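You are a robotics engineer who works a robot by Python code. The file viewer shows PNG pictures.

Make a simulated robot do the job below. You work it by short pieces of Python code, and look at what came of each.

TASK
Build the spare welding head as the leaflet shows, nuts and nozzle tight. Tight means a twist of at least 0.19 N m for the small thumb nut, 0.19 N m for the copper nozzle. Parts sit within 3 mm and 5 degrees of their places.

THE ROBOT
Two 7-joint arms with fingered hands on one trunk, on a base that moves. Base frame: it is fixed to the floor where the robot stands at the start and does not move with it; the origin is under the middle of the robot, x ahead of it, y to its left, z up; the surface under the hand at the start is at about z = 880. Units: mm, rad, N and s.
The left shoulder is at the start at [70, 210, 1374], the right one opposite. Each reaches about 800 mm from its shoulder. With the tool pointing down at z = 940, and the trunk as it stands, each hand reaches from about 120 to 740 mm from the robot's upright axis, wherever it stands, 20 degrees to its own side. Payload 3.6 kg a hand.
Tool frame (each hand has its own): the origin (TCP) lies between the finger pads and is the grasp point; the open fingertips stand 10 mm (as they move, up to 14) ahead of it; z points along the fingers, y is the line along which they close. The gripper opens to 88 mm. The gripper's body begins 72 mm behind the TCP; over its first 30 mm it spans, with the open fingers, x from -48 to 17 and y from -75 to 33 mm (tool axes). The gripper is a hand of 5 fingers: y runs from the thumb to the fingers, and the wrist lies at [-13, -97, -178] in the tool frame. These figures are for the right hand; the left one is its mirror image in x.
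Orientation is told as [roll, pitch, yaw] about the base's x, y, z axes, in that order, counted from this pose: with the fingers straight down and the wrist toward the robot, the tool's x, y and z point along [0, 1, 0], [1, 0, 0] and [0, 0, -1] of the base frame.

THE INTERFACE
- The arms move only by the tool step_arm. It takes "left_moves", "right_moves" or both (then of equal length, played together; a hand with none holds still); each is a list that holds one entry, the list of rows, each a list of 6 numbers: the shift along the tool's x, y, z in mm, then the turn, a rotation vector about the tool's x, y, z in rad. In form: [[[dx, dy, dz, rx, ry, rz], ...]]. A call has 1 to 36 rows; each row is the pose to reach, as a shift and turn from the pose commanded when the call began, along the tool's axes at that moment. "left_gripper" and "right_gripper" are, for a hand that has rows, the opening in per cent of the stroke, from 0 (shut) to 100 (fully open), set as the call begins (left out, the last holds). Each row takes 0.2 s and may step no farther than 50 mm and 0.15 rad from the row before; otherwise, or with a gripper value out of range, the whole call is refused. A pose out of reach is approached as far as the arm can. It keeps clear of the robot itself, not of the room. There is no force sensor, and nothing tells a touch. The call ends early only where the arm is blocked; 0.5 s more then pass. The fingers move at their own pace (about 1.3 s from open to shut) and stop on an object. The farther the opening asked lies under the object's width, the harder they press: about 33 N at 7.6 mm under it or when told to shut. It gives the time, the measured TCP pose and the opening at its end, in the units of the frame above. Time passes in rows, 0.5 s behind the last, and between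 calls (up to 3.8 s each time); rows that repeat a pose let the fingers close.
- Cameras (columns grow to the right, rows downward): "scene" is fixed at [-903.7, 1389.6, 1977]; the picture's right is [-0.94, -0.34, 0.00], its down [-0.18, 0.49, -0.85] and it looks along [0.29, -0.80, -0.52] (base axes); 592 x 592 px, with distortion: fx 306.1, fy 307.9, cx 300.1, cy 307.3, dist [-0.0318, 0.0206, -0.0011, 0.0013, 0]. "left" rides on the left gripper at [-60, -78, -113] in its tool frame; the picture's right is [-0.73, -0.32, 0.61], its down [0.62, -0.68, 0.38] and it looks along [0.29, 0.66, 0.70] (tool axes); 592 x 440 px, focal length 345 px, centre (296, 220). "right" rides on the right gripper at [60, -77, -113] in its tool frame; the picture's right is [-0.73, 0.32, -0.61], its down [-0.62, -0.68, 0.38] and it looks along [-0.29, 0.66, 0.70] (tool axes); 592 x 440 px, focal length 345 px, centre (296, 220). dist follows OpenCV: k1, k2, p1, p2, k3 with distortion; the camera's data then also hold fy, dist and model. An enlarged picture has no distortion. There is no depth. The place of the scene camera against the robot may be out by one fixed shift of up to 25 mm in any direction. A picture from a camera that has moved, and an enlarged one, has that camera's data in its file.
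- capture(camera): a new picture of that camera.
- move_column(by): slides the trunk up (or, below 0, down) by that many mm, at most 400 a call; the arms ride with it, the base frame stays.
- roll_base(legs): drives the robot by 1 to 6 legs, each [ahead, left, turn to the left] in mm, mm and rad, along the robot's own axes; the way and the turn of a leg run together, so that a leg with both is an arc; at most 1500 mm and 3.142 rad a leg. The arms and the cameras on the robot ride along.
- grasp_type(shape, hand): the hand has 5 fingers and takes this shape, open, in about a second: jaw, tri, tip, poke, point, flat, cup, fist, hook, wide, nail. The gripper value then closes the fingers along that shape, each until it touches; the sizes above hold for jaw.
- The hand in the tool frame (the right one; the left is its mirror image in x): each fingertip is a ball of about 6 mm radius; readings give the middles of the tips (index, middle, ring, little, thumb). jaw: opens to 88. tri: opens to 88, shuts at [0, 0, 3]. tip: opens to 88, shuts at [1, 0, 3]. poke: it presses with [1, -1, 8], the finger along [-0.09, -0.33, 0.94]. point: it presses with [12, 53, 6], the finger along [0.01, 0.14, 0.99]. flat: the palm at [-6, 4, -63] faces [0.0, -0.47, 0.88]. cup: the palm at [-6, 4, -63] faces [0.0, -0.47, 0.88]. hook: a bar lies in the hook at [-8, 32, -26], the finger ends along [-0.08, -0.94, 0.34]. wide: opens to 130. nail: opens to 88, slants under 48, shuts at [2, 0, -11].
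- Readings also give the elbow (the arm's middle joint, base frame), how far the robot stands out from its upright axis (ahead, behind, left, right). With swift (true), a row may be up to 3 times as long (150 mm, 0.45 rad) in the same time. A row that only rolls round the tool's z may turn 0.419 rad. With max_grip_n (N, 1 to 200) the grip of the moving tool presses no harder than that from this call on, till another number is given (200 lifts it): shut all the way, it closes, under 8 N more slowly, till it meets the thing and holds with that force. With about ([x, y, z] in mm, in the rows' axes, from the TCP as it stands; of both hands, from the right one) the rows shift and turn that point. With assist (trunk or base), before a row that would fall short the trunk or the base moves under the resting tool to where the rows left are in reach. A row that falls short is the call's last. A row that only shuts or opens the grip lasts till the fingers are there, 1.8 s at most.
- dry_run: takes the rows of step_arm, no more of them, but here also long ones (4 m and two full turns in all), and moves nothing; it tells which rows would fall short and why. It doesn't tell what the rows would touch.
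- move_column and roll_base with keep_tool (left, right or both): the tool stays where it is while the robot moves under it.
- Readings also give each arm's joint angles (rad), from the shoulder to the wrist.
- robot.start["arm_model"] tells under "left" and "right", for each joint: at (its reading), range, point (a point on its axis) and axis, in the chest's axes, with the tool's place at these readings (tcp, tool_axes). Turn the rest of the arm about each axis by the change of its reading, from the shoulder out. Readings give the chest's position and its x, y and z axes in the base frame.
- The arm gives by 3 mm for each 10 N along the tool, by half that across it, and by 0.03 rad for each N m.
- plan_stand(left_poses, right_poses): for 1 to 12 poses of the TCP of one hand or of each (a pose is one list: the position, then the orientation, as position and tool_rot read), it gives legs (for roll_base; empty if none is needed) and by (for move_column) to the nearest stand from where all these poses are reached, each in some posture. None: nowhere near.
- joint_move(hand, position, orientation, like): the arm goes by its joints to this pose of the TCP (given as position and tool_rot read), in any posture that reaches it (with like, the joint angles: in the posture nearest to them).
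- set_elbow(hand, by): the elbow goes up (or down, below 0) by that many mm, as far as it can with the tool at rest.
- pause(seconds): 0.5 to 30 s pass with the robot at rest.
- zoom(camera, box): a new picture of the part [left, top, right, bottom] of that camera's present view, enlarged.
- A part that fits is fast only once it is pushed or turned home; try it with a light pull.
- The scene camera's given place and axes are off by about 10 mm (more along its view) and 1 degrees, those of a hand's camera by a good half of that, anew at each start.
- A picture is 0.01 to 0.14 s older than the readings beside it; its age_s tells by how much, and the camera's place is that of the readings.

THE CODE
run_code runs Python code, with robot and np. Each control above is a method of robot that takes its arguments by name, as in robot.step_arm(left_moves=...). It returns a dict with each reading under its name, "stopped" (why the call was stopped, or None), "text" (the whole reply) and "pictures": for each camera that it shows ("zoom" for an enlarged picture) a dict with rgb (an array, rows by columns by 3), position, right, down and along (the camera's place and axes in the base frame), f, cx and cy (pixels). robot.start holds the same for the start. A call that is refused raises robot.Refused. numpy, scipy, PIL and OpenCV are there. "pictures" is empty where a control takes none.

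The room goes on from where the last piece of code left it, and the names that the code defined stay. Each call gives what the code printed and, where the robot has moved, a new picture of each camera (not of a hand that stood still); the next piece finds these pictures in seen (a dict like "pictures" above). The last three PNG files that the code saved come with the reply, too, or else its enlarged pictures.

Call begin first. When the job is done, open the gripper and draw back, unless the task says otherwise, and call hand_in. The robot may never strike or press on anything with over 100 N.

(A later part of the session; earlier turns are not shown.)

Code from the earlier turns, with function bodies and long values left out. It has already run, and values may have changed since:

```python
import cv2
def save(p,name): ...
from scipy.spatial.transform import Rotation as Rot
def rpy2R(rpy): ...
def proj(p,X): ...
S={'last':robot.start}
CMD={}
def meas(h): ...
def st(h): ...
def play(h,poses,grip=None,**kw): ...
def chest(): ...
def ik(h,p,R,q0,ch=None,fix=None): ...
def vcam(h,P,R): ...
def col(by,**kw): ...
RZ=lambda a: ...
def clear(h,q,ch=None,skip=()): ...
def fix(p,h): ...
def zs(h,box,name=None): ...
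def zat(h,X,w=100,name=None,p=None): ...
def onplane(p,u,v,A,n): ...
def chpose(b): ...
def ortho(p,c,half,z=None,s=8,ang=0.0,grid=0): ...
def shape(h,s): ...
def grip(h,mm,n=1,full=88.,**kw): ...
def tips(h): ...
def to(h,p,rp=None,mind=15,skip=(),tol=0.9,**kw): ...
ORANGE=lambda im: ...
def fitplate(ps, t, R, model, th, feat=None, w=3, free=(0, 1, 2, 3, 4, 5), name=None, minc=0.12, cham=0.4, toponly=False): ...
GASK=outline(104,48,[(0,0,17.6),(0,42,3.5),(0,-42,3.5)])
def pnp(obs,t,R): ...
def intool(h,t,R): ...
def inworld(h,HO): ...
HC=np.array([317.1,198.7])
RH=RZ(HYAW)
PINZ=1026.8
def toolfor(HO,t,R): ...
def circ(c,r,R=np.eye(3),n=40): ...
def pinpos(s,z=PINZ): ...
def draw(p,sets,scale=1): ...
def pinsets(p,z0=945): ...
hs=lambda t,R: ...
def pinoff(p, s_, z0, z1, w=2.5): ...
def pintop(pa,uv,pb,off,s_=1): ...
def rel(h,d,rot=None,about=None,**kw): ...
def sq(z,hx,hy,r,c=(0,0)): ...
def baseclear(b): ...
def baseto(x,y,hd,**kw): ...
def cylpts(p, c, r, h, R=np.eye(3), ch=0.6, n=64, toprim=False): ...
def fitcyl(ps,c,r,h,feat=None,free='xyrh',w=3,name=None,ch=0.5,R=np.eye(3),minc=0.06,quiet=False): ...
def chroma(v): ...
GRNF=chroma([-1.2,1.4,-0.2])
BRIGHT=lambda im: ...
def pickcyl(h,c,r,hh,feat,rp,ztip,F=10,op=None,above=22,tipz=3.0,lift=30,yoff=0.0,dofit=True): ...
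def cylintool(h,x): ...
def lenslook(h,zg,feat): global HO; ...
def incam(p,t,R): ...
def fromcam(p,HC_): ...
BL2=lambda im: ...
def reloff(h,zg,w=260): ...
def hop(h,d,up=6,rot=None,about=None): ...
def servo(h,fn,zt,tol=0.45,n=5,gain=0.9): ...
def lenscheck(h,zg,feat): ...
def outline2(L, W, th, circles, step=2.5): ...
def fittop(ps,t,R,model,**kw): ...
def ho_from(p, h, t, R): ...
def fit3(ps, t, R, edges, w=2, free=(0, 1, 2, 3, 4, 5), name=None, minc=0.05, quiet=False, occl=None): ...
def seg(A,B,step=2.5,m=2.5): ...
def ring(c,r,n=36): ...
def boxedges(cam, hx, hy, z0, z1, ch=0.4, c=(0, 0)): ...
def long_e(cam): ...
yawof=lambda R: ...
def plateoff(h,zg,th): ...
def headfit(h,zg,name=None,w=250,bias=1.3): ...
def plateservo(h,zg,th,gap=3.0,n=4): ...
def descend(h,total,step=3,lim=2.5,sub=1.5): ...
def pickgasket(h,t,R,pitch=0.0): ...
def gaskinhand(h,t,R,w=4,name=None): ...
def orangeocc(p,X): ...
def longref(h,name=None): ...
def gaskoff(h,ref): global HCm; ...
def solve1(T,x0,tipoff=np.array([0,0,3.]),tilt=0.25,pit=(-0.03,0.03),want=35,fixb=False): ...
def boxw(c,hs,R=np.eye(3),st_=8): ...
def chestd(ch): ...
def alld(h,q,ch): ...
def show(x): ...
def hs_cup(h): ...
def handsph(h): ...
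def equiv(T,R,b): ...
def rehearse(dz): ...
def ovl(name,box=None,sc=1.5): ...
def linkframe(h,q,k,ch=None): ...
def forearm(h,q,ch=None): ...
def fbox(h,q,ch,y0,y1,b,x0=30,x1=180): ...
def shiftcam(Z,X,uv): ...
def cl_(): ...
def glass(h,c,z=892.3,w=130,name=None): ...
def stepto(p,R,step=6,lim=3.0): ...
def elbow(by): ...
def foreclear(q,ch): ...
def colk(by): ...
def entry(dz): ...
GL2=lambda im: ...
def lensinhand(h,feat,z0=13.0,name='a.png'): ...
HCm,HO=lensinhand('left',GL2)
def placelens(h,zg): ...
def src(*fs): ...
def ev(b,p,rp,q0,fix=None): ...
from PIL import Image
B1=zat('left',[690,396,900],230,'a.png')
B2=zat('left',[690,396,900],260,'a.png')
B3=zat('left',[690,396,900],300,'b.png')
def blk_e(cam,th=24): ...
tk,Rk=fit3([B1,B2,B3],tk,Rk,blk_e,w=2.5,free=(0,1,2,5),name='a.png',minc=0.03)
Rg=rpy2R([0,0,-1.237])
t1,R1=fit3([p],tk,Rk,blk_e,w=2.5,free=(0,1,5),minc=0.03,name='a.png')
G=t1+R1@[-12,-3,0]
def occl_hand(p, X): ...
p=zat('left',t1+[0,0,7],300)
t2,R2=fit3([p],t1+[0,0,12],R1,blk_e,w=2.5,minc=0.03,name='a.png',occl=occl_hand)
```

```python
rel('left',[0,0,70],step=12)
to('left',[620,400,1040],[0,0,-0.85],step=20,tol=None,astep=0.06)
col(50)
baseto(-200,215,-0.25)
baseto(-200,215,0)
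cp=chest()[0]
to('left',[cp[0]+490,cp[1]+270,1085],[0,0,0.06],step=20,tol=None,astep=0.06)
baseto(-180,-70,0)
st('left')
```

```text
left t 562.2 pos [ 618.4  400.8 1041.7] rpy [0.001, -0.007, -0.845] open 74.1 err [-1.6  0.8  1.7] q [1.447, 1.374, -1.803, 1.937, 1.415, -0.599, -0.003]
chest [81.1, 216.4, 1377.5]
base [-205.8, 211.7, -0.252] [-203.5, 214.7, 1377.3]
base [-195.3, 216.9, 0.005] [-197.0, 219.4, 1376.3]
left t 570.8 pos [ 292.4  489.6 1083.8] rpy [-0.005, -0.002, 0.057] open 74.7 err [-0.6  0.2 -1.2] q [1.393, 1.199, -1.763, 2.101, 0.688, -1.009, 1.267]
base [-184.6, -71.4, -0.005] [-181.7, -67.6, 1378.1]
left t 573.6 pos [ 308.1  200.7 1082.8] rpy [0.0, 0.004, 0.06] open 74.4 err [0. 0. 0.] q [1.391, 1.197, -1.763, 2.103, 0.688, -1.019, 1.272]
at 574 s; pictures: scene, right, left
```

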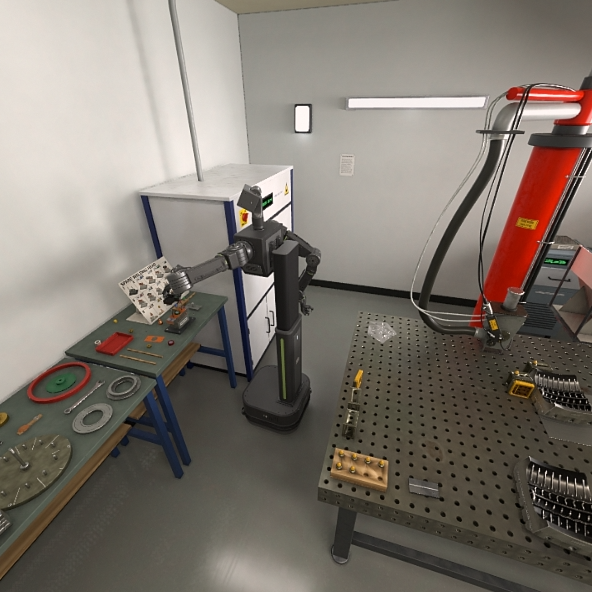

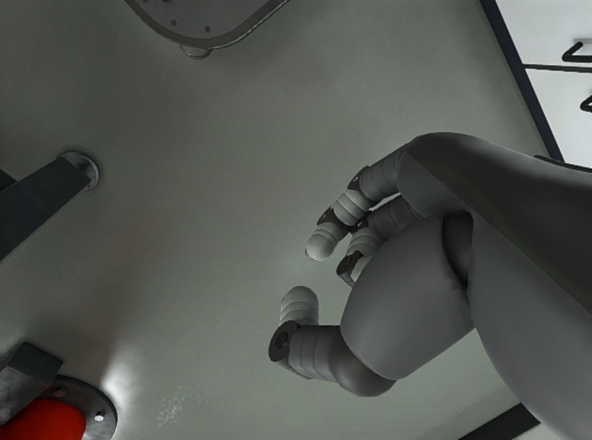

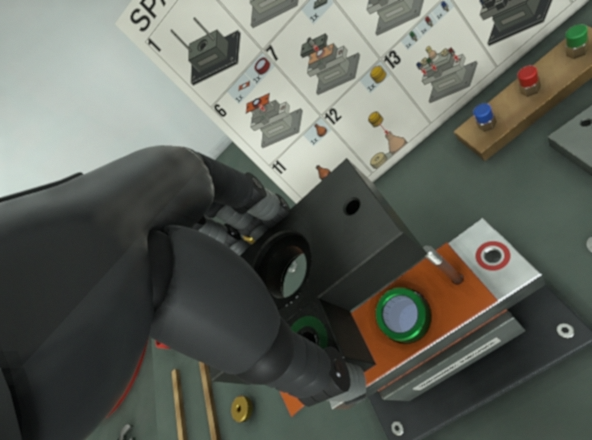

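```python
def blk_e2(cam):
    E=blk_e(cam)
    E.append(seg((-23.8,-52,-0.2),(-23.8,-13,-0.2))+(None,0.6))
    E.append(seg((-23.8,-51.8,-24),(-23.8,-51.8,0),1.5,1.5)+(None,0.4))
    E.append(seg((-48,-11.7,-0.3),(-24,-11.7,-0.3))+(None,0.4))
    E.append(seg((-23.8,14,-23.8),(-23.8,52,-23.8))+(None,1))
    return E
def occl_hand(p,X):
    f=fix(vcam('left',p['tcp'],p['R']),'left');uv=proj(f,X)
    poly=np.array([[0,0],[200,140],[285,190],[292,215],[250,250],[290,320],[345,350],[375,375],[365,410],[300,410],[262,380],[215,368],[150,330],[150,440],[0,440]],np.float32)
    return np.array([cv2.pointPolygonTest(poly,(float(a),float(b)),False)>=0 for a,b in uv])
HO=ho_from(p,'left',t2,R2)
def blkinhand(name='a.png'):
    global HO,HCm
    P_,R_=meas('left');t=P_+R_@HO[0];R=R_@HO[1]
    p=zs('left',[150,130,530,412]);t,R=fit3([p],t,R,blk_e2,w=2.5,minc=0.03,occl=occl_hand,quiet=True)
    t,R=fit3([p],t,R,blk_e2,w=1.2,minc=0.03,occl=occl_hand,name=name)
    HO=ho_from(p,'left',t,R);HCm=incam(p,t,R);print('in tool',HO[0],Rot.from_matrix(HO[1].T@rpy2R([0,0,0]).T).as_rotvec().round(3));return p
p=blkinhand()
Image.fromarray(np.array(Image.open('a.png'))).resize((1184,880),Image.BICUBIC).save('a.png')
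```

```text
fit3 [ 318.46  204.08 1091.62] rot [-0.016  0.041  0.068] med 0.089 194
in tool [ 4.112 11.713 -8.867] [ 0.016 -0.036 -0.009]
at 574 s; pictures: a.png
```

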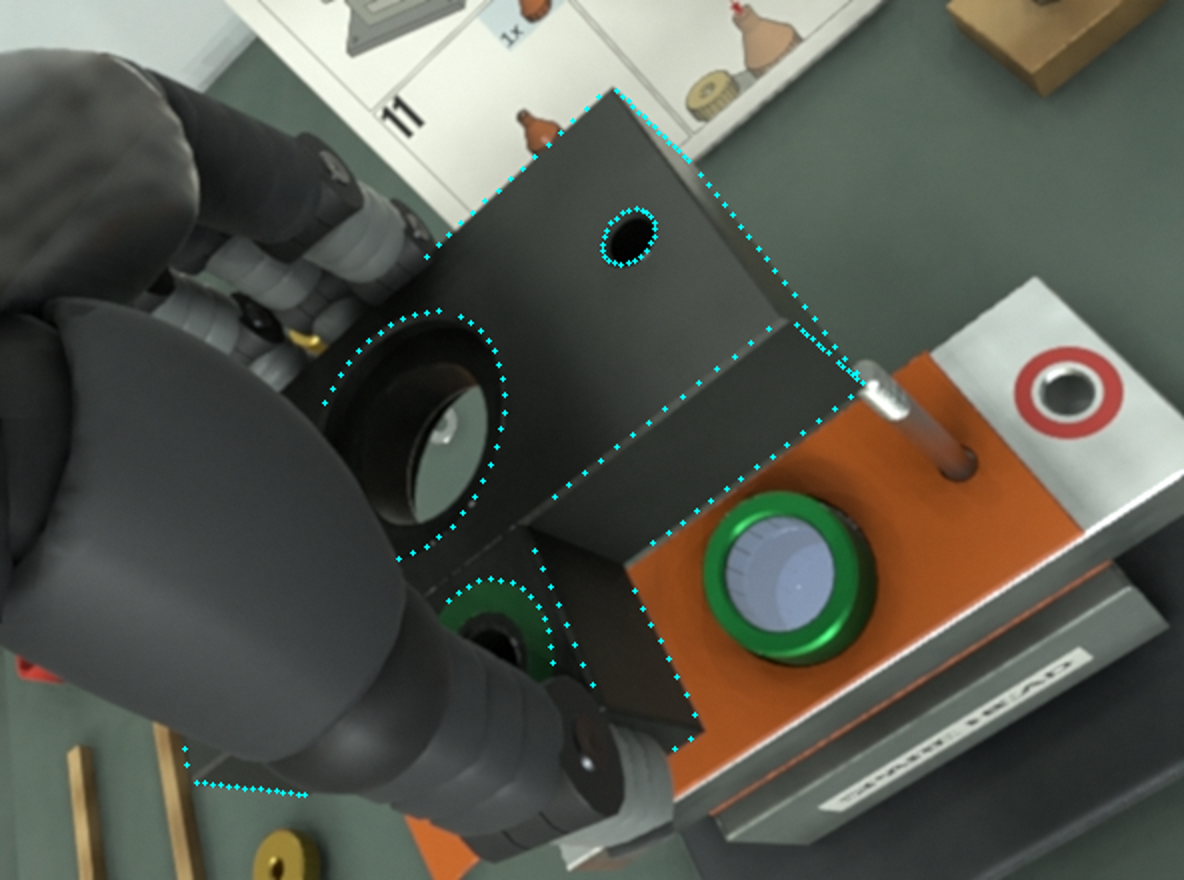

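```python
for pp in (B1,B2,B3): fit3([pp],tk,Rk,blk_e2,w=1.5,minc=0.03)
for th in (23,24,25,26):
    def e_(cam,th=th):
        return [(np.c_[P3[:,:2],P3[:,2]*th/24],T3,f_,w_) for P3,T3,f_,w_ in blk_e2(cam)]
    t,R=fromcam(p,HCm);print(th,end=' ');fit3([p],t,R,e_,w=1.2,minc=0.03,occl=occl_hand)
```

```text
fit3 [690.72 386.05 906.14] rot [ 0.001 -0.004 -1.235] med 0.068 317
fit3 [691.66 385.63 903.  ] rot [ 0.007  0.009 -1.241] med 0.127 289
fit3 [692.01 386.61 905.23] rot [-0.005 -0.002 -1.236] med 0.061 318
23 fit3 [ 318.13  203.85 1091.76] rot [-0.01   0.031  0.065] med 0.093 196
24 fit3 [ 318.46  204.07 1091.64] rot [-0.016  0.04   0.068] med 0.086 195
25 fit3 [ 318.45  204.16 1091.66] rot [-0.018  0.045  0.065] med 0.087 194
26 fit3 [ 318.57  204.25 1091.53] rot [-0.016  0.043  0.068] med 0.099 195
at 574 s; pictures: none, as the robot has not moved
```

```python
Pt,Rt=toolfor(HO,[*HC,PINZ+24+8],RH)
to('left',Pt,Rt,mind=None,step=8,tol=None)
p=blkinhand()
q,tg,Rg=headfit('left',971,name='b.png',bias=0)
t,R=fromcam(q,HCm);print('block bottom',t-R[:,2]*24,Rot.from_matrix(R).as_euler('xyz').round(3))
print(pinoff(q,-1,975,1005))
save(draw(q,pinsets(q,971)),'c.png')
```

```text
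left t 575.1 pos [ 305.4  193.  1050.7] rpy [0.022, -0.04, 0.066] open 74.4 err [-0.629 -0.939  1.254] q [1.293, 1.152, -1.778, 2.086, 0.504, -1.016, 1.393]
fit3 [ 316.18  197.63 1058.83] rot [-0.003  0.004  0.08 ] med 0.07 193
in tool [ 4.392 11.435 -8.19 ] [ 0.025 -0.044 -0.013]
fit [317.07 197.37 969.19] rot [0.   0.   0.08] med 0.054 [106]
block bottom [ 316.088  197.555 1034.833] [-0.003  0.004  0.08 ]
(np.float64(-1.1), 6.2, array([-0.314,  0.95 ,  0.   ]))
at 575 s; pictures: scene, left, a.png, b.png, c.png
```

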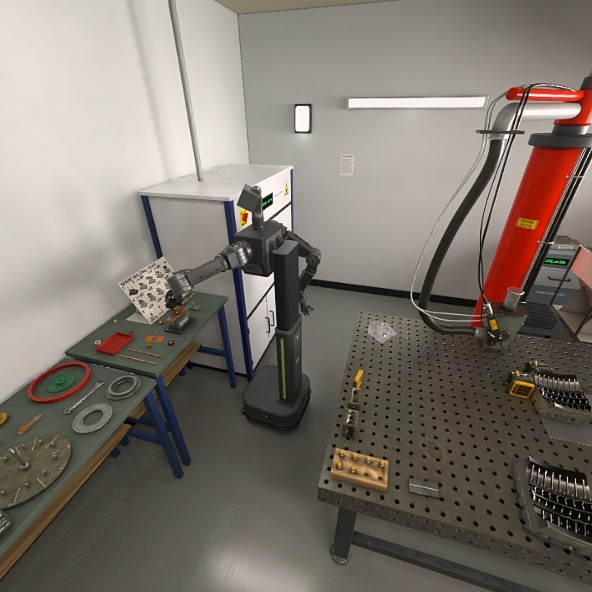

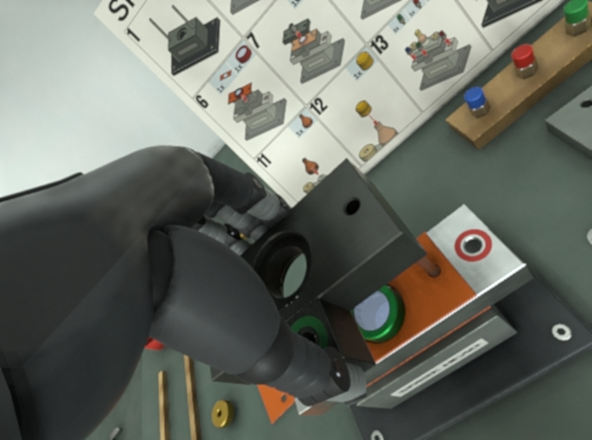

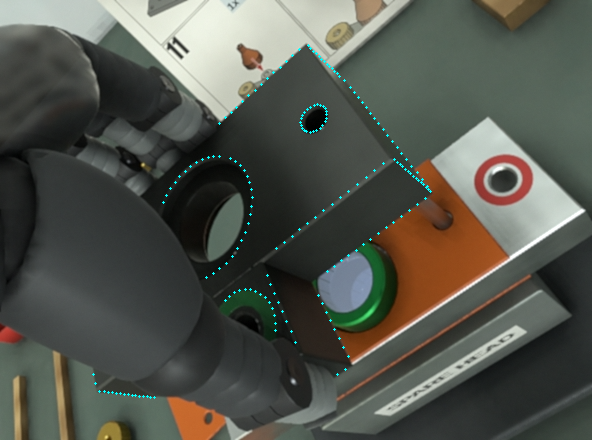

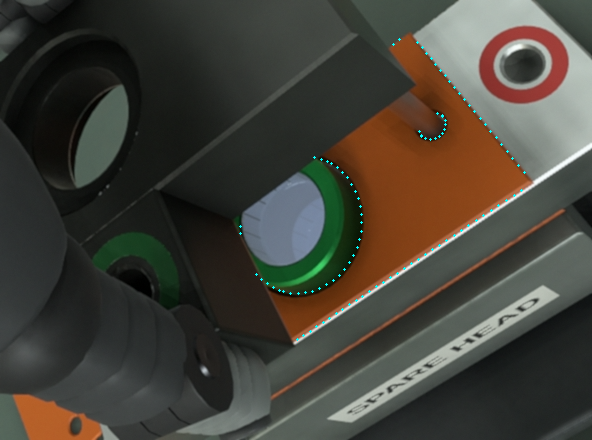

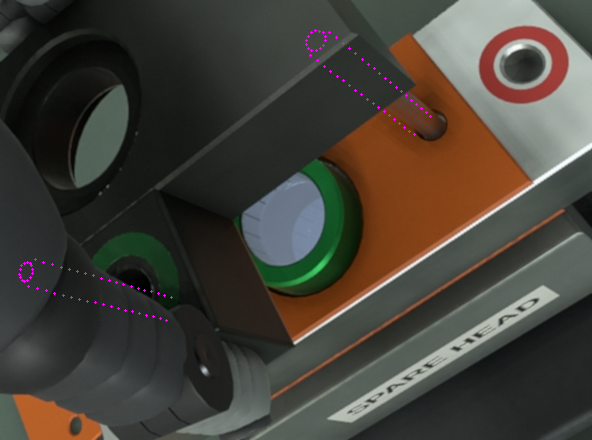

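```python
def headfit(h,zg,name=None,w=250,bias=0.6):
    q=zat(h,[*HC,zg],w)
    tg,Rg=fitplate([q],[*HC,zg-1.5],RH,GASK,2,ORANGE,w=2.5,free=(0,1,2,5),name=name)
    d=tg-q['position'];tg=tg+d/abs(d[2])*bias
    return q,tg,Rg
d=plateservo('left',969,24)
st('left')
```

```text
fit [317.11 197.36 969.08] rot [0.   0.   0.08] med 0.055 [106]
bottom off [-1.3  -0.03 66.35] above pins 8.6 rot needed [ 0.003 -0.004 -0.001] gasket yaw 0.0797
fit [317.92 198.09 968.54] rot [0.   0.   0.08] med 0.053 [95]
bottom off [ 0.01  0.29 60.24] above pins 2.4 rot needed [ 0.003 -0.006 -0.   ] gasket yaw 0.0795
left t 577.1 pos [ 307.1  194.1 1044.3] rpy [0.022, -0.04, 0.066] open 74.3 err [0.012 0.165 0.445] q [1.278, 1.145, -1.777, 2.07, 0.492, -1.005, 1.398]
at 577 s; pictures: scene, left, 883_zoom.png, 885_zoom.png
```

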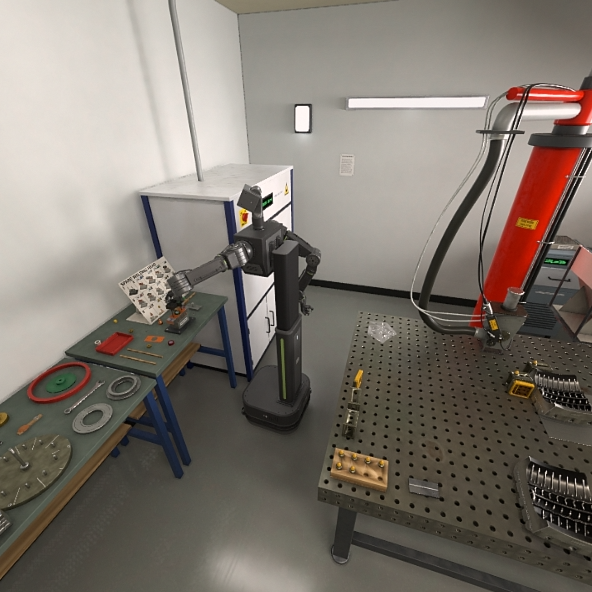

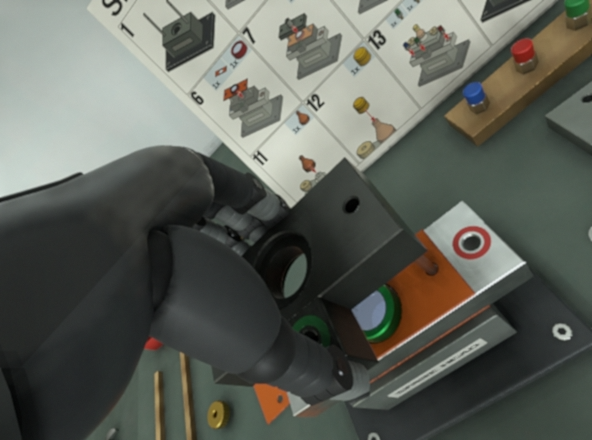

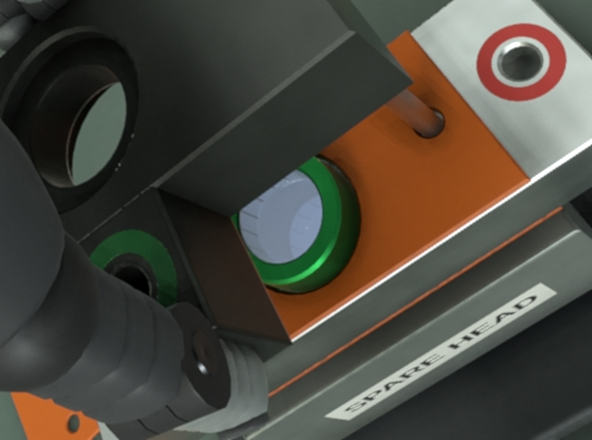

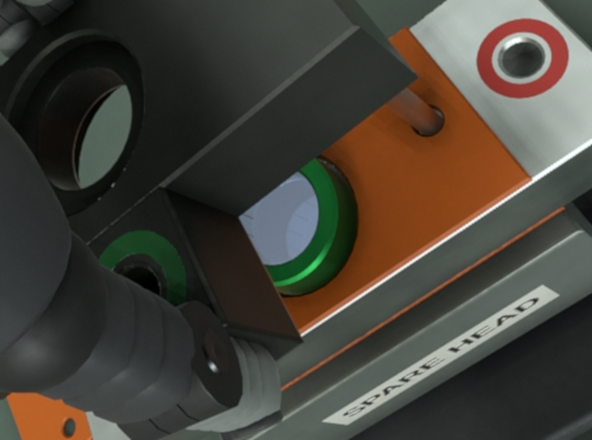

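```python
p=blkinhand()
d,e,tb=plateoff('left',969,24)
if np.linalg.norm(d[:2])+42*abs(e[2])<1.0 and np.abs(e[:2]).max()<0.02:
    ok=descend('left',9,step=3,lim=2.0,sub=1)
    p=blkinhand();plateoff('left',969,24)
```

```text
fit3 [ 318.12  198.53 1052.12] rot [-0.009  0.004  0.101] med 0.077 199
in tool [ 4.207 11.047 -7.994] [ 0.03  -0.044 -0.035]
fit [317.89 198.08 968.62] rot [0.    0.    0.079] med 0.042 [96]
bottom off [-0.1 -0.  60.1] above pins 2.3 rot needed [ 0.009 -0.003 -0.022] gasket yaw 0.0793
at 577 s; pictures: a.png
```

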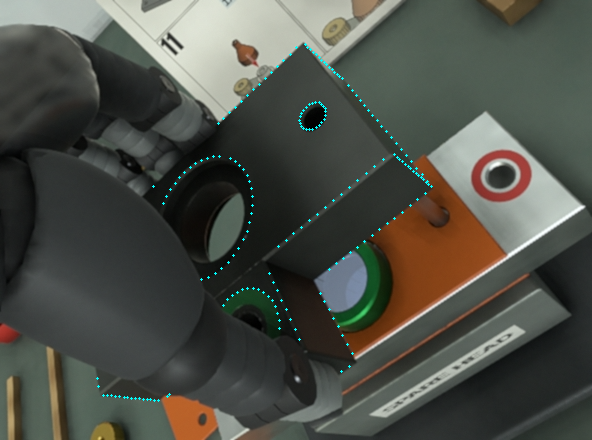

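```python
def plateservo2(h,zg,th,inhand,gap=3.0,n=5):
    for i in range(n):
        inhand();d,e,tb=plateoff(h,zg,th)
        if np.linalg.norm(d[:2])+42*abs(e[2])<0.8 and np.abs(e[:2]).max()<0.015: return True
        hop(h,[-0.85*d[0],-0.85*d[1],(PINZ+gap-zg)-d[2]],up=3,rot=e*0.8,about=tb)
    return False
if plateservo2('left',969,24,blkinhand):
    ok=descend('left',9,step=3,lim=2.0,sub=1)
    p=blkinhand();plateoff('left',969,24)
```

```text
fit3 [ 318.15  198.54 1052.07] rot [-0.009  0.005  0.101] med 0.08 199
in tool [ 4.219 11.074 -7.945] [ 0.031 -0.045 -0.035]
fit [317.91 198.08 968.57] rot [0.    0.    0.079] med 0.044 [95]
bottom off [-0.12  0.   60.1 ] above pins 2.3 rot needed [ 0.01  -0.004 -0.022] gasket yaw 0.0793
fit3 [ 317.84  197.57 1053.01] rot [-0.008  0.     0.079] med 0.076 196
in tool [ 3.8   11.365 -7.898] [ 0.032 -0.047 -0.02 ]
fit [317.76 197.53 968.43] rot [0.   0.   0.08] med 0.052 [99]
bottom off [-0.19 -0.38 61.19] above pins 3.4 rot needed [0.008 0.    0.   ] gasket yaw 0.08
 z 1042.6 err [-2.6 -0.3  1.1] drot [-0.002 -0.003  0.006] open 74.3
 z 1040.1 err [-0.6  0.2  1.6] drot [-0.002 -0.003  0.006] open 74.3
 z 1035.8 err [-1.9 -0.   0.3] drot [-0.002 -0.003  0.006] open 74.3
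fit3 [ 317.86  198.02 1043.49] rot [-0.013  0.002  0.077] med 0.083 199
in tool [ 3.659 11.37  -7.881] [ 0.037 -0.049 -0.018]
fit [318.46 197.6  968.39] rot [0.    0.    0.078] med 0.053 [88]
bottom off [-0.94 -0.12 51.7 ] above pins -6.1 rot needed [ 0.013 -0.001  0.002] gasket yaw 0.0777
at 582 s; pictures: scene, left, a.png
```

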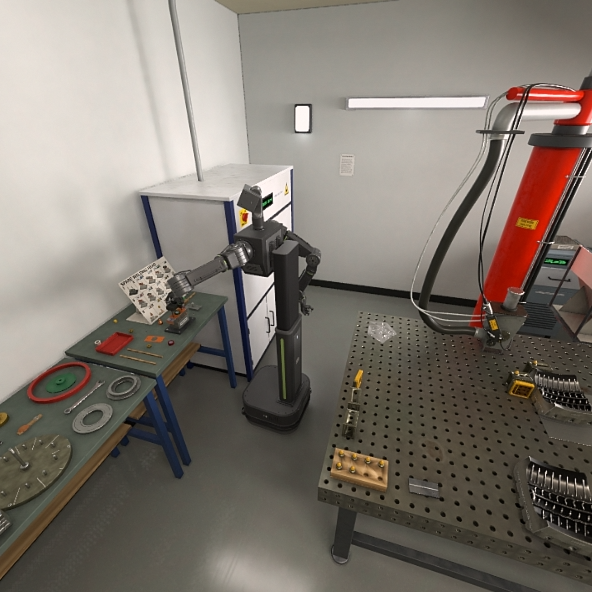

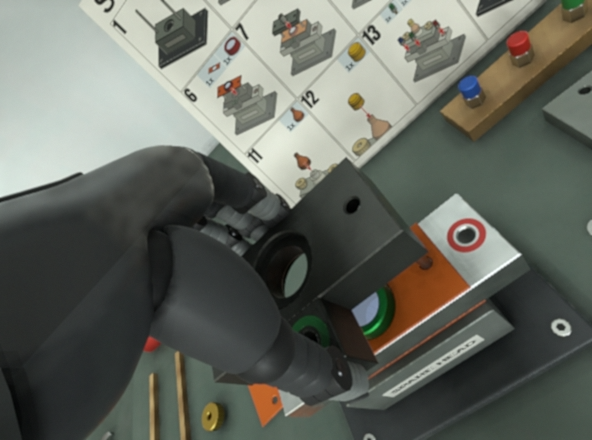

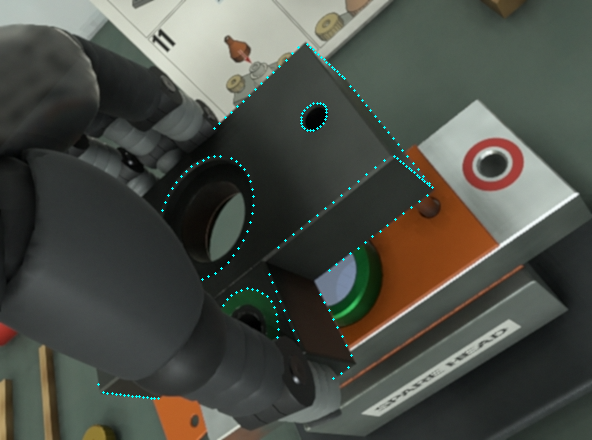

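```python
rel('left',[0.6,0,-1],rot=[0.01,0,0],about=tb,step=1)
ok=descend('left',40,step=5,lim=2.5,sub=2)
p=blkinhand()
t,R=fromcam(p,HCm);print(t,Rot.from_matrix(R).as_euler('xyz').round(3))
```

```text
z 1031.0 err [-0.4 -1.   1.6] drot [ 0.003 -0.002  0.002] open 74.3
 z 1024.4 err [-0.7 -1.5 -0. ] drot [ 0.003 -0.002  0.002] open 74.3
 z 1022.8 err [ 0.  -1.1  3.4] drot [ 0.005 -0.003  0.001] open 74.3
 z 1016.1 err [-1.3 -2.   1.7] drot [ 0.005 -0.001  0.003] open 74.3
 z 1010.8 err [-1.1  0.3  1.4] drot [ 0.003 -0.002  0.003] open 74.3
 z 1005.4 err [ 0.1 -0.6  1. ] drot [ 0.004 -0.001  0.002] open 74.3
 z 999.6 err [-1.1 -0.4  0.2] drot [ 0.002 -0.002  0.001] open 74.2
 z 996.3 err [-0.3 -1.4  1.9] drot [ 0.002 -0.002  0.001] open 74.1
fit3 [ 316.89  196.67 1003.9 ] rot [0.009 0.003 0.081] med 0.078 208
in tool [ 3.942 10.625 -7.886] [ 0.028 -0.049 -0.027]
[ 316.894  196.67  1003.897] [0.009 0.003 0.081]
at 590 s; pictures: scene, left, a.png
```

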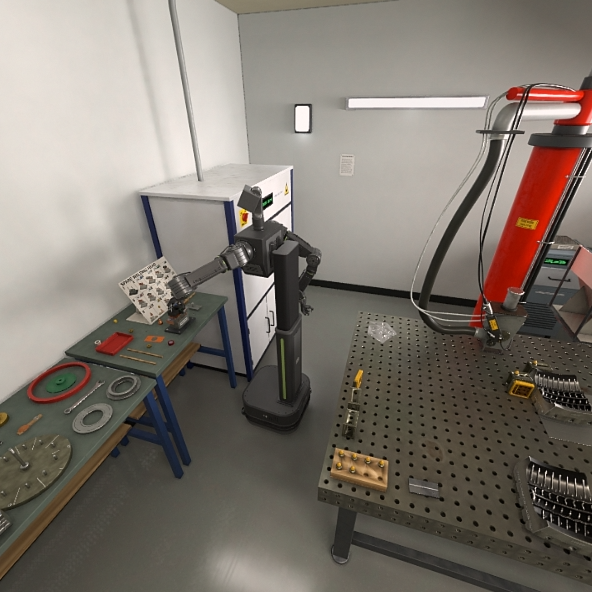

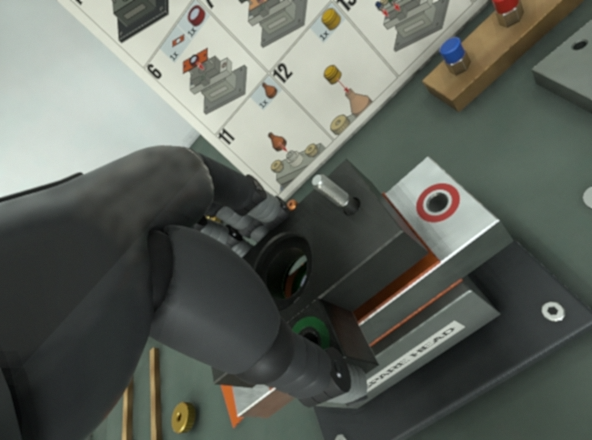

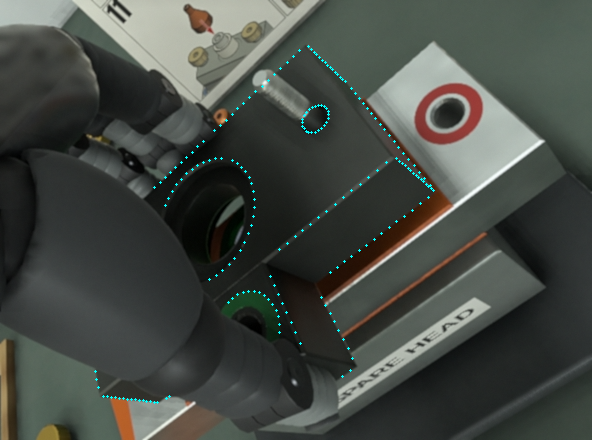

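```python
ok=descend('left',14,step=2,lim=2.5,sub=1)
p=blkinhand()
t,R=fromcam(p,HCm);print(t,Rot.from_matrix(R).as_euler('xyz').round(3))
zs('left',[320,200,500,334],'b.png');
```

```text
z 993.3 err [-1.9 -1.5  0.9] drot [ 0.002 -0.002  0.001] open 74.1
 z 990.0 err [-0.4 -0.5 -0.4] drot [ 0.002 -0.002  0.001] open 74.1
 z 990.2 err [-1.1  0.2  1.8] drot [ 0.002 -0.002  0.001] open 74.1
 z 988.7 err [-2.1 -1.3  2.3] drot [ 0.    -0.01  -0.006] open 73.1
 z 988.3 err [-1.9 -2.3  3.9] drot [-0.005 -0.005 -0.012] open 69.3
 z 988.0 err [-1.1 -2.1  5.6] drot [-0.009 -0.006 -0.009] open 67.4
resist
fit3 [317.1  196.84 994.57] rot [-0.004  0.016  0.093] med 0.089 202
in tool [ 5.457 10.924 -6.156] [ 0.03  -0.066 -0.049]
[317.097 196.836 994.57 ] [-0.004  0.016  0.093]
at 595 s; pictures: scene, left, a.png, b.png
```

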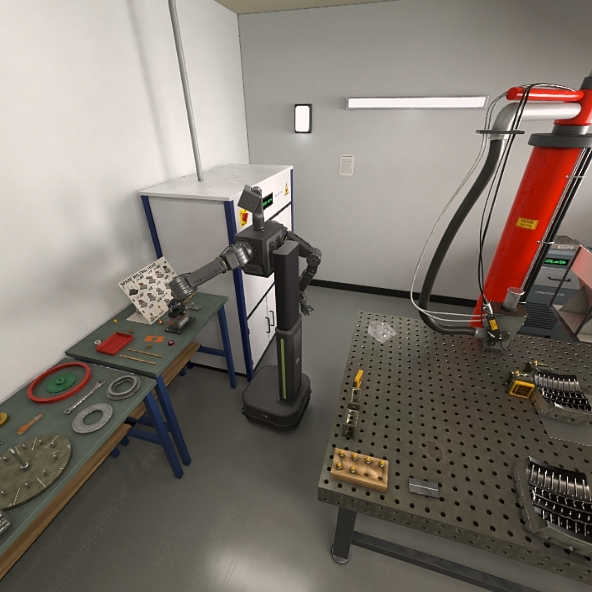

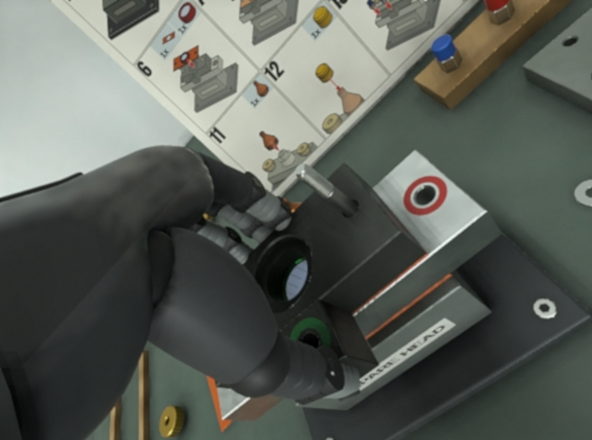

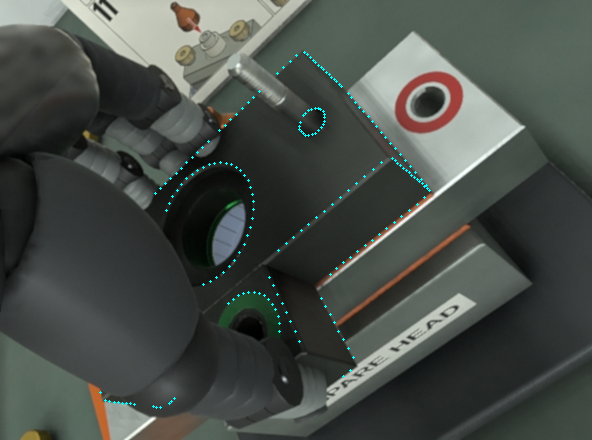

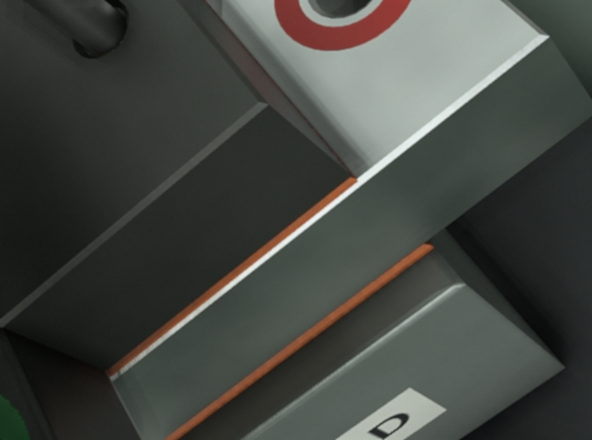

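```python
rel('left',[0,0,4],step=2,grip=100,max_grip_n=200)
grip('left',88,n=2)
st('left')
rel('left',[0,0,30],step=8)
rel('left',[0,0,45],step=20)
p=zat('left',[*HC,990],300)
tb_,Rb_=fit3([p],[*HC,995],RH,blk_e2,w=2.5,minc=0.03,name='a.png',free=(0,1,2,5))
tl_,Rl_=fit3([p],[*HC,969],RH,long_e,w=2.5,minc=0.03,name='b.png',free=(0,1,2,5))
```

```text
left t 596.9 pos [306.9 193.  986.9] rpy [0.039, -0.047, 0.052] open 82.0 err [-0.769 -0.933  0.456] q [1.178, 1.07, -1.824, 1.955, 0.337, -0.935, 1.491]
fit3 [316.61 197.77 995.86] rot [0.    0.    0.087] med 0.086 327
fit3 [316.58 197.97 969.13] rot [0.    0.    0.095] med 0.149 166
at 600 s; pictures: scene, left, a.png, b.png
```

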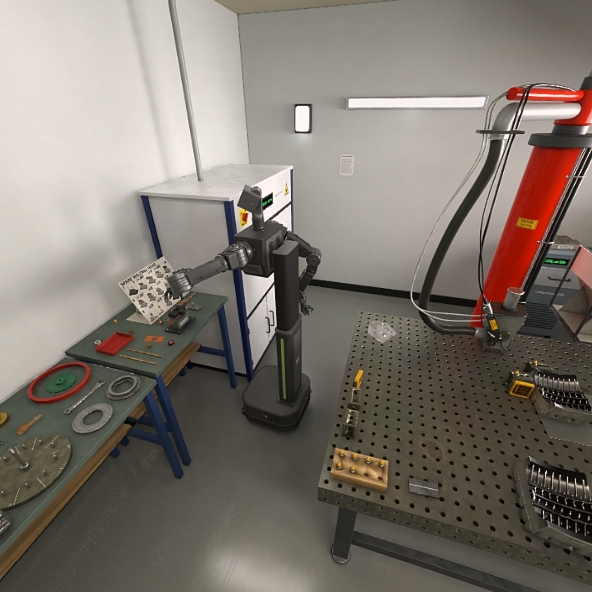

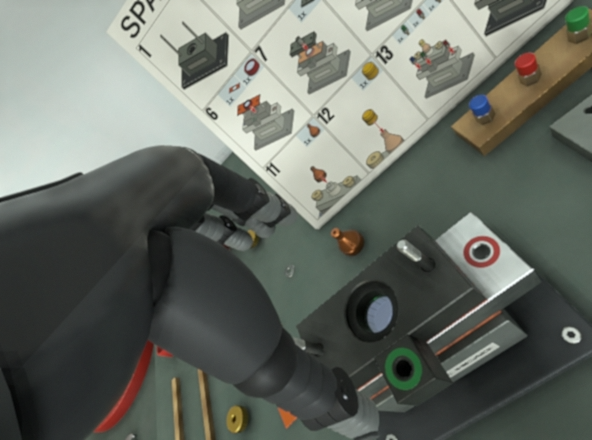

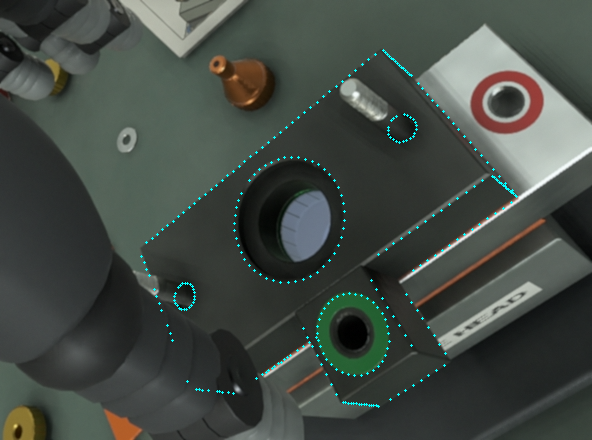

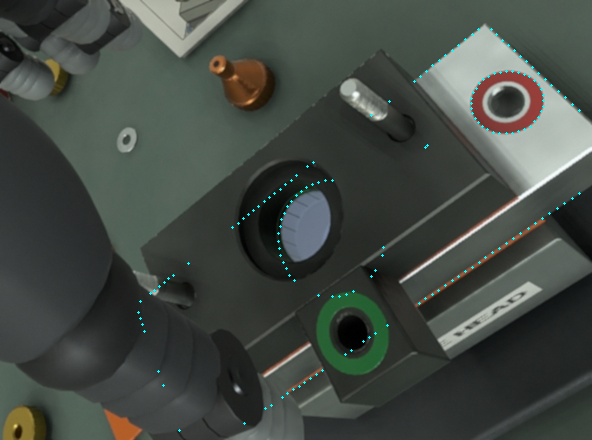

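```python
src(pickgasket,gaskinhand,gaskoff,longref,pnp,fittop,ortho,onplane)
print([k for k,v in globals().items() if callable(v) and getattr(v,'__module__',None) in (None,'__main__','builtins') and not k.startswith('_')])
print(GASK[0].min(0),GASK[0].max(0))
```

```text
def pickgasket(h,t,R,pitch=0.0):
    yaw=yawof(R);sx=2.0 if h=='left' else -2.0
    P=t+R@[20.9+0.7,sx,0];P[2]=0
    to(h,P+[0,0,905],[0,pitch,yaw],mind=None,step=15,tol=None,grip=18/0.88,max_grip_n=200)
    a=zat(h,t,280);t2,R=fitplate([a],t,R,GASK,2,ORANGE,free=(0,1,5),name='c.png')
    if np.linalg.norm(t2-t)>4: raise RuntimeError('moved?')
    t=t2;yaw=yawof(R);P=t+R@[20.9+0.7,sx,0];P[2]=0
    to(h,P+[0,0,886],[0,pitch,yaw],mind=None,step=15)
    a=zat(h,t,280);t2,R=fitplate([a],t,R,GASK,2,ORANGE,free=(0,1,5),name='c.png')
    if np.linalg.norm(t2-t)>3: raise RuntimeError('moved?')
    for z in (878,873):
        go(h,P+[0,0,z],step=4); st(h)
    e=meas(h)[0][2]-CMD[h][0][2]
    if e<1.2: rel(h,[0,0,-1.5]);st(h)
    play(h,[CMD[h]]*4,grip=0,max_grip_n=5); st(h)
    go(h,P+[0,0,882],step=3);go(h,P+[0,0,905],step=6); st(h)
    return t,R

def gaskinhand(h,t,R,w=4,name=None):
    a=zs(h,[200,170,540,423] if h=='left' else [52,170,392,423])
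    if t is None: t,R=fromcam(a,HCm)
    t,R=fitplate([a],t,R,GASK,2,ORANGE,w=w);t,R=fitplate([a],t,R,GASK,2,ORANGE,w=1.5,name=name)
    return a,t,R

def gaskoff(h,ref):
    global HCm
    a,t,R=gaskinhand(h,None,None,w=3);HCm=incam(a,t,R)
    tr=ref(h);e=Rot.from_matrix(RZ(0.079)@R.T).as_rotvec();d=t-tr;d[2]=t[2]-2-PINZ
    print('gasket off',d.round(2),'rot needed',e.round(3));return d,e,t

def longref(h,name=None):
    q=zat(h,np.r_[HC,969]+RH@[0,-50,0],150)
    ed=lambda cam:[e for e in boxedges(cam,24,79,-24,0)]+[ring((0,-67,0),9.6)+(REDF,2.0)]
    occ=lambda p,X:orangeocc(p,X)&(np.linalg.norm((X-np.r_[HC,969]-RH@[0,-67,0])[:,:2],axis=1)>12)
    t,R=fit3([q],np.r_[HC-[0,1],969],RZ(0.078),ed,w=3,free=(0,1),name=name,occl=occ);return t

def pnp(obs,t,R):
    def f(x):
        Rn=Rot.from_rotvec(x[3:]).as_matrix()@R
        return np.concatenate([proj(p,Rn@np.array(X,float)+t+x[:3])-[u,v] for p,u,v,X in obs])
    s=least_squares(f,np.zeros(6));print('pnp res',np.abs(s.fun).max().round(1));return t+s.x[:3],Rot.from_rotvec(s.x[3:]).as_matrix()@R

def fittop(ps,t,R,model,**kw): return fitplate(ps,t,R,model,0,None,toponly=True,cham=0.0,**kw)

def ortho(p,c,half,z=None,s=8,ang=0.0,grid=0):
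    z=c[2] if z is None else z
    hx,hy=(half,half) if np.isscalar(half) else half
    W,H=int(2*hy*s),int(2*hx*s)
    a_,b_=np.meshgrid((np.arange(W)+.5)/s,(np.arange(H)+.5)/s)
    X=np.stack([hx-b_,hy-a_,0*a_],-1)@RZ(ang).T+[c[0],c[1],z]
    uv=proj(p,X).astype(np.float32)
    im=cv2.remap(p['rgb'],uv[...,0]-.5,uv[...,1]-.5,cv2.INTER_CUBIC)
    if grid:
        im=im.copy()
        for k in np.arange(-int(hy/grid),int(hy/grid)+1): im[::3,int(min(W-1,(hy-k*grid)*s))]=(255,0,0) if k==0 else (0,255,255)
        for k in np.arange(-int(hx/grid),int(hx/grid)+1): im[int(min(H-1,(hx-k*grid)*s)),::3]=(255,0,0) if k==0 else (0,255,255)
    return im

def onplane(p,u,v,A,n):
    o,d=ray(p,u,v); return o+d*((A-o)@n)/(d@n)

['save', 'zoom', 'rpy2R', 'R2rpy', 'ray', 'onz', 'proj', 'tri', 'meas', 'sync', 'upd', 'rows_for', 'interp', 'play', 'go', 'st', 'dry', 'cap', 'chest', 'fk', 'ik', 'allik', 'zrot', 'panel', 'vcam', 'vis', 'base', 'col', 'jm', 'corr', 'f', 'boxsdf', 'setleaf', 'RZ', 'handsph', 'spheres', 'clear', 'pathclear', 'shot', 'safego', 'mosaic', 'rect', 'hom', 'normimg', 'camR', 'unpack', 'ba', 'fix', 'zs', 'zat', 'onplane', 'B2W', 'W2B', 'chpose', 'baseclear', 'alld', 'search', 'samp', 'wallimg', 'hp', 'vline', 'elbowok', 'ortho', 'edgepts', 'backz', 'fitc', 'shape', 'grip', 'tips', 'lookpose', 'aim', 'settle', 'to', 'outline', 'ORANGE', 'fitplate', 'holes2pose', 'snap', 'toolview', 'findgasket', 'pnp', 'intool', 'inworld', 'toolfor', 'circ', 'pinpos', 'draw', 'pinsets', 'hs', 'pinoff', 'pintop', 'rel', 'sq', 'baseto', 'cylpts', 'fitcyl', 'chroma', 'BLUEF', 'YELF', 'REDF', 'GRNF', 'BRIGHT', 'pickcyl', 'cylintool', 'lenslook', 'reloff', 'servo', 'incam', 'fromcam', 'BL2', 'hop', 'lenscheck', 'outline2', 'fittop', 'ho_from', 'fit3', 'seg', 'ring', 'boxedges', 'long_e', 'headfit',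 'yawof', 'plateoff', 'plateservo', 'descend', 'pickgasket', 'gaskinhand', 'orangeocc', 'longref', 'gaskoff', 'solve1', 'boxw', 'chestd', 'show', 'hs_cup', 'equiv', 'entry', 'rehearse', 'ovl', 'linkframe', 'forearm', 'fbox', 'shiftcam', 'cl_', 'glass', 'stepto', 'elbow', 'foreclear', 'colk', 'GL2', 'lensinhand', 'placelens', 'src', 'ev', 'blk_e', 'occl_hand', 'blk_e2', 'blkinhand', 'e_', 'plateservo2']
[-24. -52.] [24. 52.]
at 600 s; pictures: none, as the robot has not moved
```

```python
q0=np.array(S['last']['left_joint angles'])
for b in ([-180,170,0,0],[-150,200,0,0],[-180,240,0,0]):
  ch=chpose(b);q=q0
  for P,yw in (([376,343,1060],-0.6),([376,343,1000],-1.33),([376,343,875],-1.33)):
    q,e=ik('left',np.array(P,float),rpy2R([0,0,yw]),q,ch);print(b,P,q.round(2),round(e,1),{k:v[0] for k,v in clear('left',q,ch).items() if v[0]<80})
to('left',[307,195,1090],[0,0,0],tol=None)
shape('left','nail')
baseto(-150,200,0)
to('left',[376,380,1060],[0,0,-0.7],tol=None)
to('left',[385,345,960],[0,0,-1.33],tol=None,grip=18/0.88)
a=zat('left',[371,363.5,882],260,'a.png')
tg1,Rg1=fitplate([a],[371,363.5,882],RZ(0.24-np.pi/2),GASK,2,ORANGE,w=6,free=(0,1,5),name='b.png')
```

```text
[-180, 170, 0, 0] [376, 343, 1060] [ 1.4   0.88 -1.78  1.7   1.16 -0.64  0.41] 0.0 {}
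[-180, 170, 0, 0] [376, 343, 1000] [ 1.07  0.72 -1.39  1.24  1.84 -0.91 -1.06] 0.0 {'head': 50, 'plate': 54}
[-180, 170, 0, 0] [376, 343, 875] [ 0.88  0.45 -1.31  0.73  1.93 -0.87 -1.47] 0.0 {'head': 50, 'table': -14, 'plate': 46, 'clutter': -15}
[-150, 200, 0, 0] [376, 343, 1060] [ 1.44  0.87 -1.85  1.84  0.98 -0.67  0.66] 0.0 {}
[-150, 200, 0, 0] [376, 343, 1000] [ 1.09  0.76 -1.47  1.43  1.76 -0.82 -0.89] 0.0 {'head': 50, 'plate': 54}
[-150, 200, 0, 0] [376, 343, 875] [ 0.86  0.54 -1.4   1.    1.86 -0.74 -1.26] 0.0 {'head': 50, 'table': -14, 'plate': 46, 'clutter': -15}
[-180, 240, 0, 0] [376, 343, 1060] [ 1.42  0.72 -1.8   1.7   1.02 -0.7   0.65] 0.0 {}
[-180, 240, 0, 0] [376, 343, 1000] [ 1.09  0.59 -1.41  1.27  1.72 -0.86 -0.88] 0.0 {'head': 50, 'plate': 54}
[-180, 240, 0, 0] [376, 343, 875] [ 0.89  0.35 -1.33  0.77  1.82 -0.8  -1.3 ] 0.0 {'head': 50, 'table': -14, 'plate': 46, 'clutter': -15}
left t 602.9 pos [ 306.7  193.7 1090.6] rpy [0.004, -0.004, 0.002] open 82.0 err [-0.3 -1.3  0.6] q [1.419, 1.204, -1.761, 2.121, 0.719, -1.007, 1.21]
base [-149.2, 202.8, 0.004] [-147.8, 207.2, 1374.0]
left t 610.4 pos [ 375.2  377.  1060.4] rpy [0.002, 0.002, -0.699] open 76.8 err [-0.8 -3.   0.4] q [1.496, 0.942, -1.895, 1.833, 1.175, -0.593, 0.384]
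left t 615.0 pos [384.6 344.2 958.9] rpy [-0.002, 0.009, -1.333] open 17.7 err [-0.4 -0.8 -1.1] q [1.183, 0.679, -1.714, 1.316, 1.953, -0.675, -1.014]
fit [374.35 363.87 882.  ] rot [ 0.    0.   -1.33] med 0.264 [228]
at 615 s; pictures: scene, right, left, a.png, b.png
```

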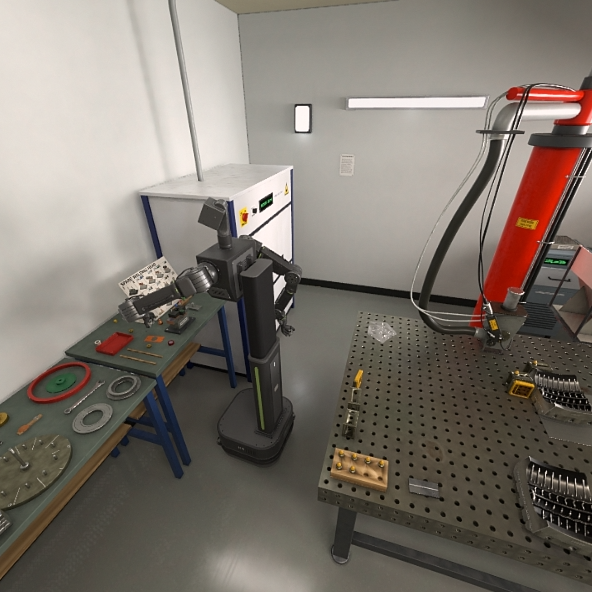

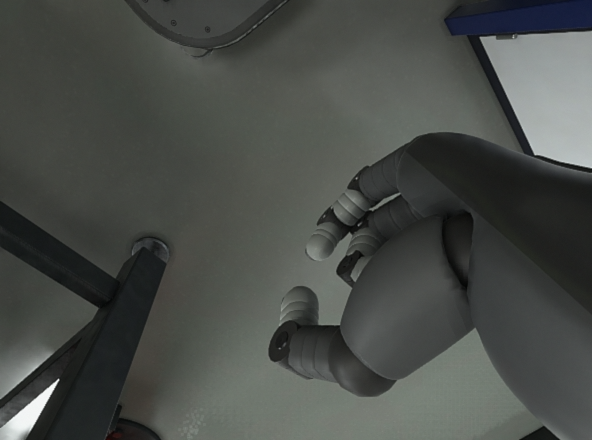

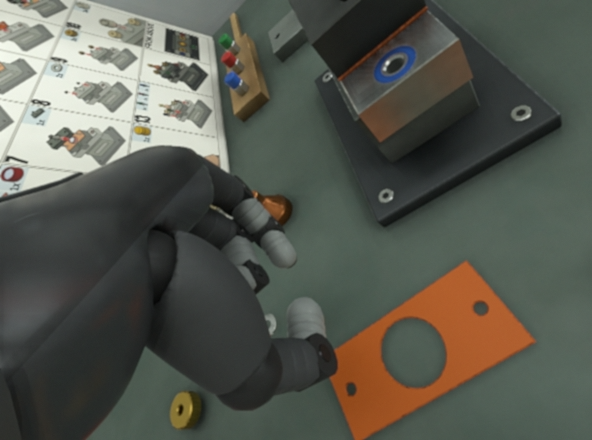

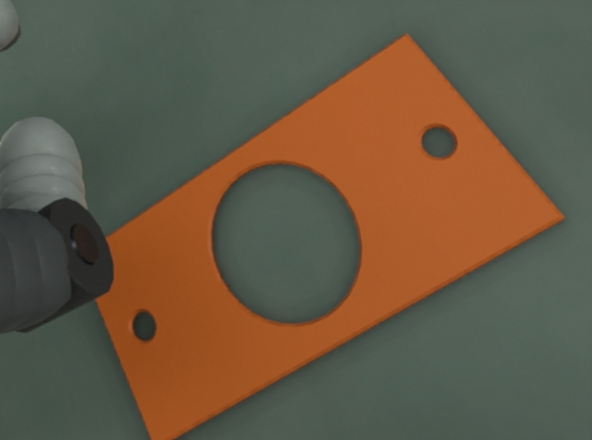

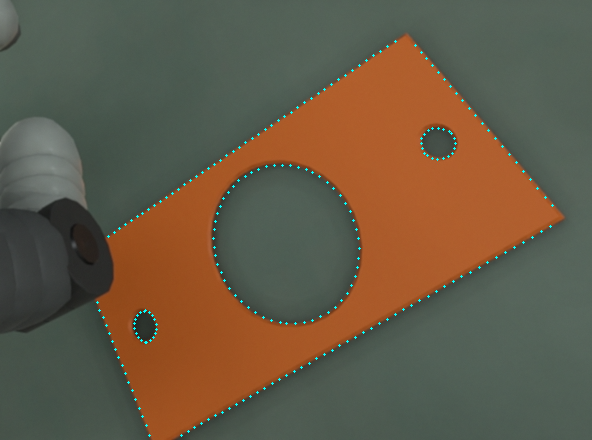

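```python
tg1,Rg1=pickgasket('left',tg1,Rg1)
a,t,R=gaskinhand('left',tg1+[0,0,28],Rg1,w=5,name='a.png')
print(ho_from(a,'left',t,R)[0])
```

```text
left t 616.2 pos [381.1 341.6 904.1] rpy [-0.005, 0.004, -1.333] open 17.7 err [-0.351 -1.769 -0.9  ] q [1.061, 0.6, -1.681, 1.157, 1.998, -0.642, -1.157]
fit [373.32 364.87 882.  ] rot [ 0.     0.    -1.329] med 0.105 [173]
left t 617.7 pos [380.2 344.2 886.6] rpy [-0.002, -0.001, -1.331] open 17.7 err [-0.234 -0.178  0.6  ] q [1.007, 0.576, -1.641, 1.091, 2.019, -0.646, -1.232]
fit [373.59 365.   882.  ] rot [ 0.     0.    -1.328] med 0.042 [149]
left t 618.6 pos [381.1 344.6 878.2] rpy [-0.002, -0.001, -1.331] open 17.7 err [0.666 0.222 0.2  ] q [1.009, 0.56, -1.663, 1.058, 2.065, -0.637, -1.272]
left t 619.5 pos [379.7 343.4 876. ] rpy [-0.002, -0.003, -1.331] open 17.9 err [-0.734 -0.978  3.   ] q [0.997, 0.55, -1.656, 1.038, 2.068, -0.639, -1.286]
left t 621.0 pos [380.2 343.2 875.8] rpy [-0.002, -0.003, -1.331] open 2.7 err [-0.234 -1.178  2.8  ] q [0.997, 0.55, -1.655, 1.037, 2.068, -0.641, -1.29]
left t 623.4 pos [379.5 345.6 905.1] rpy [-0.002, -0.001, -1.331] open 1.6 err [-0.934  1.222  0.1  ] q [1.063, 0.616, -1.682, 1.173, 2.011, -0.635, -1.169]
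fit [370.02 369.36 914.82] rot [ 0.041  0.062 -1.285] med 0.041 [152]
fit [370.03 369.35 914.79] rot [ 0.041  0.062 -1.284] med 0.049 [151]
[ -2.245 -24.606  -9.641]
at 623 s; pictures: scene, left, c.png, a.png
```

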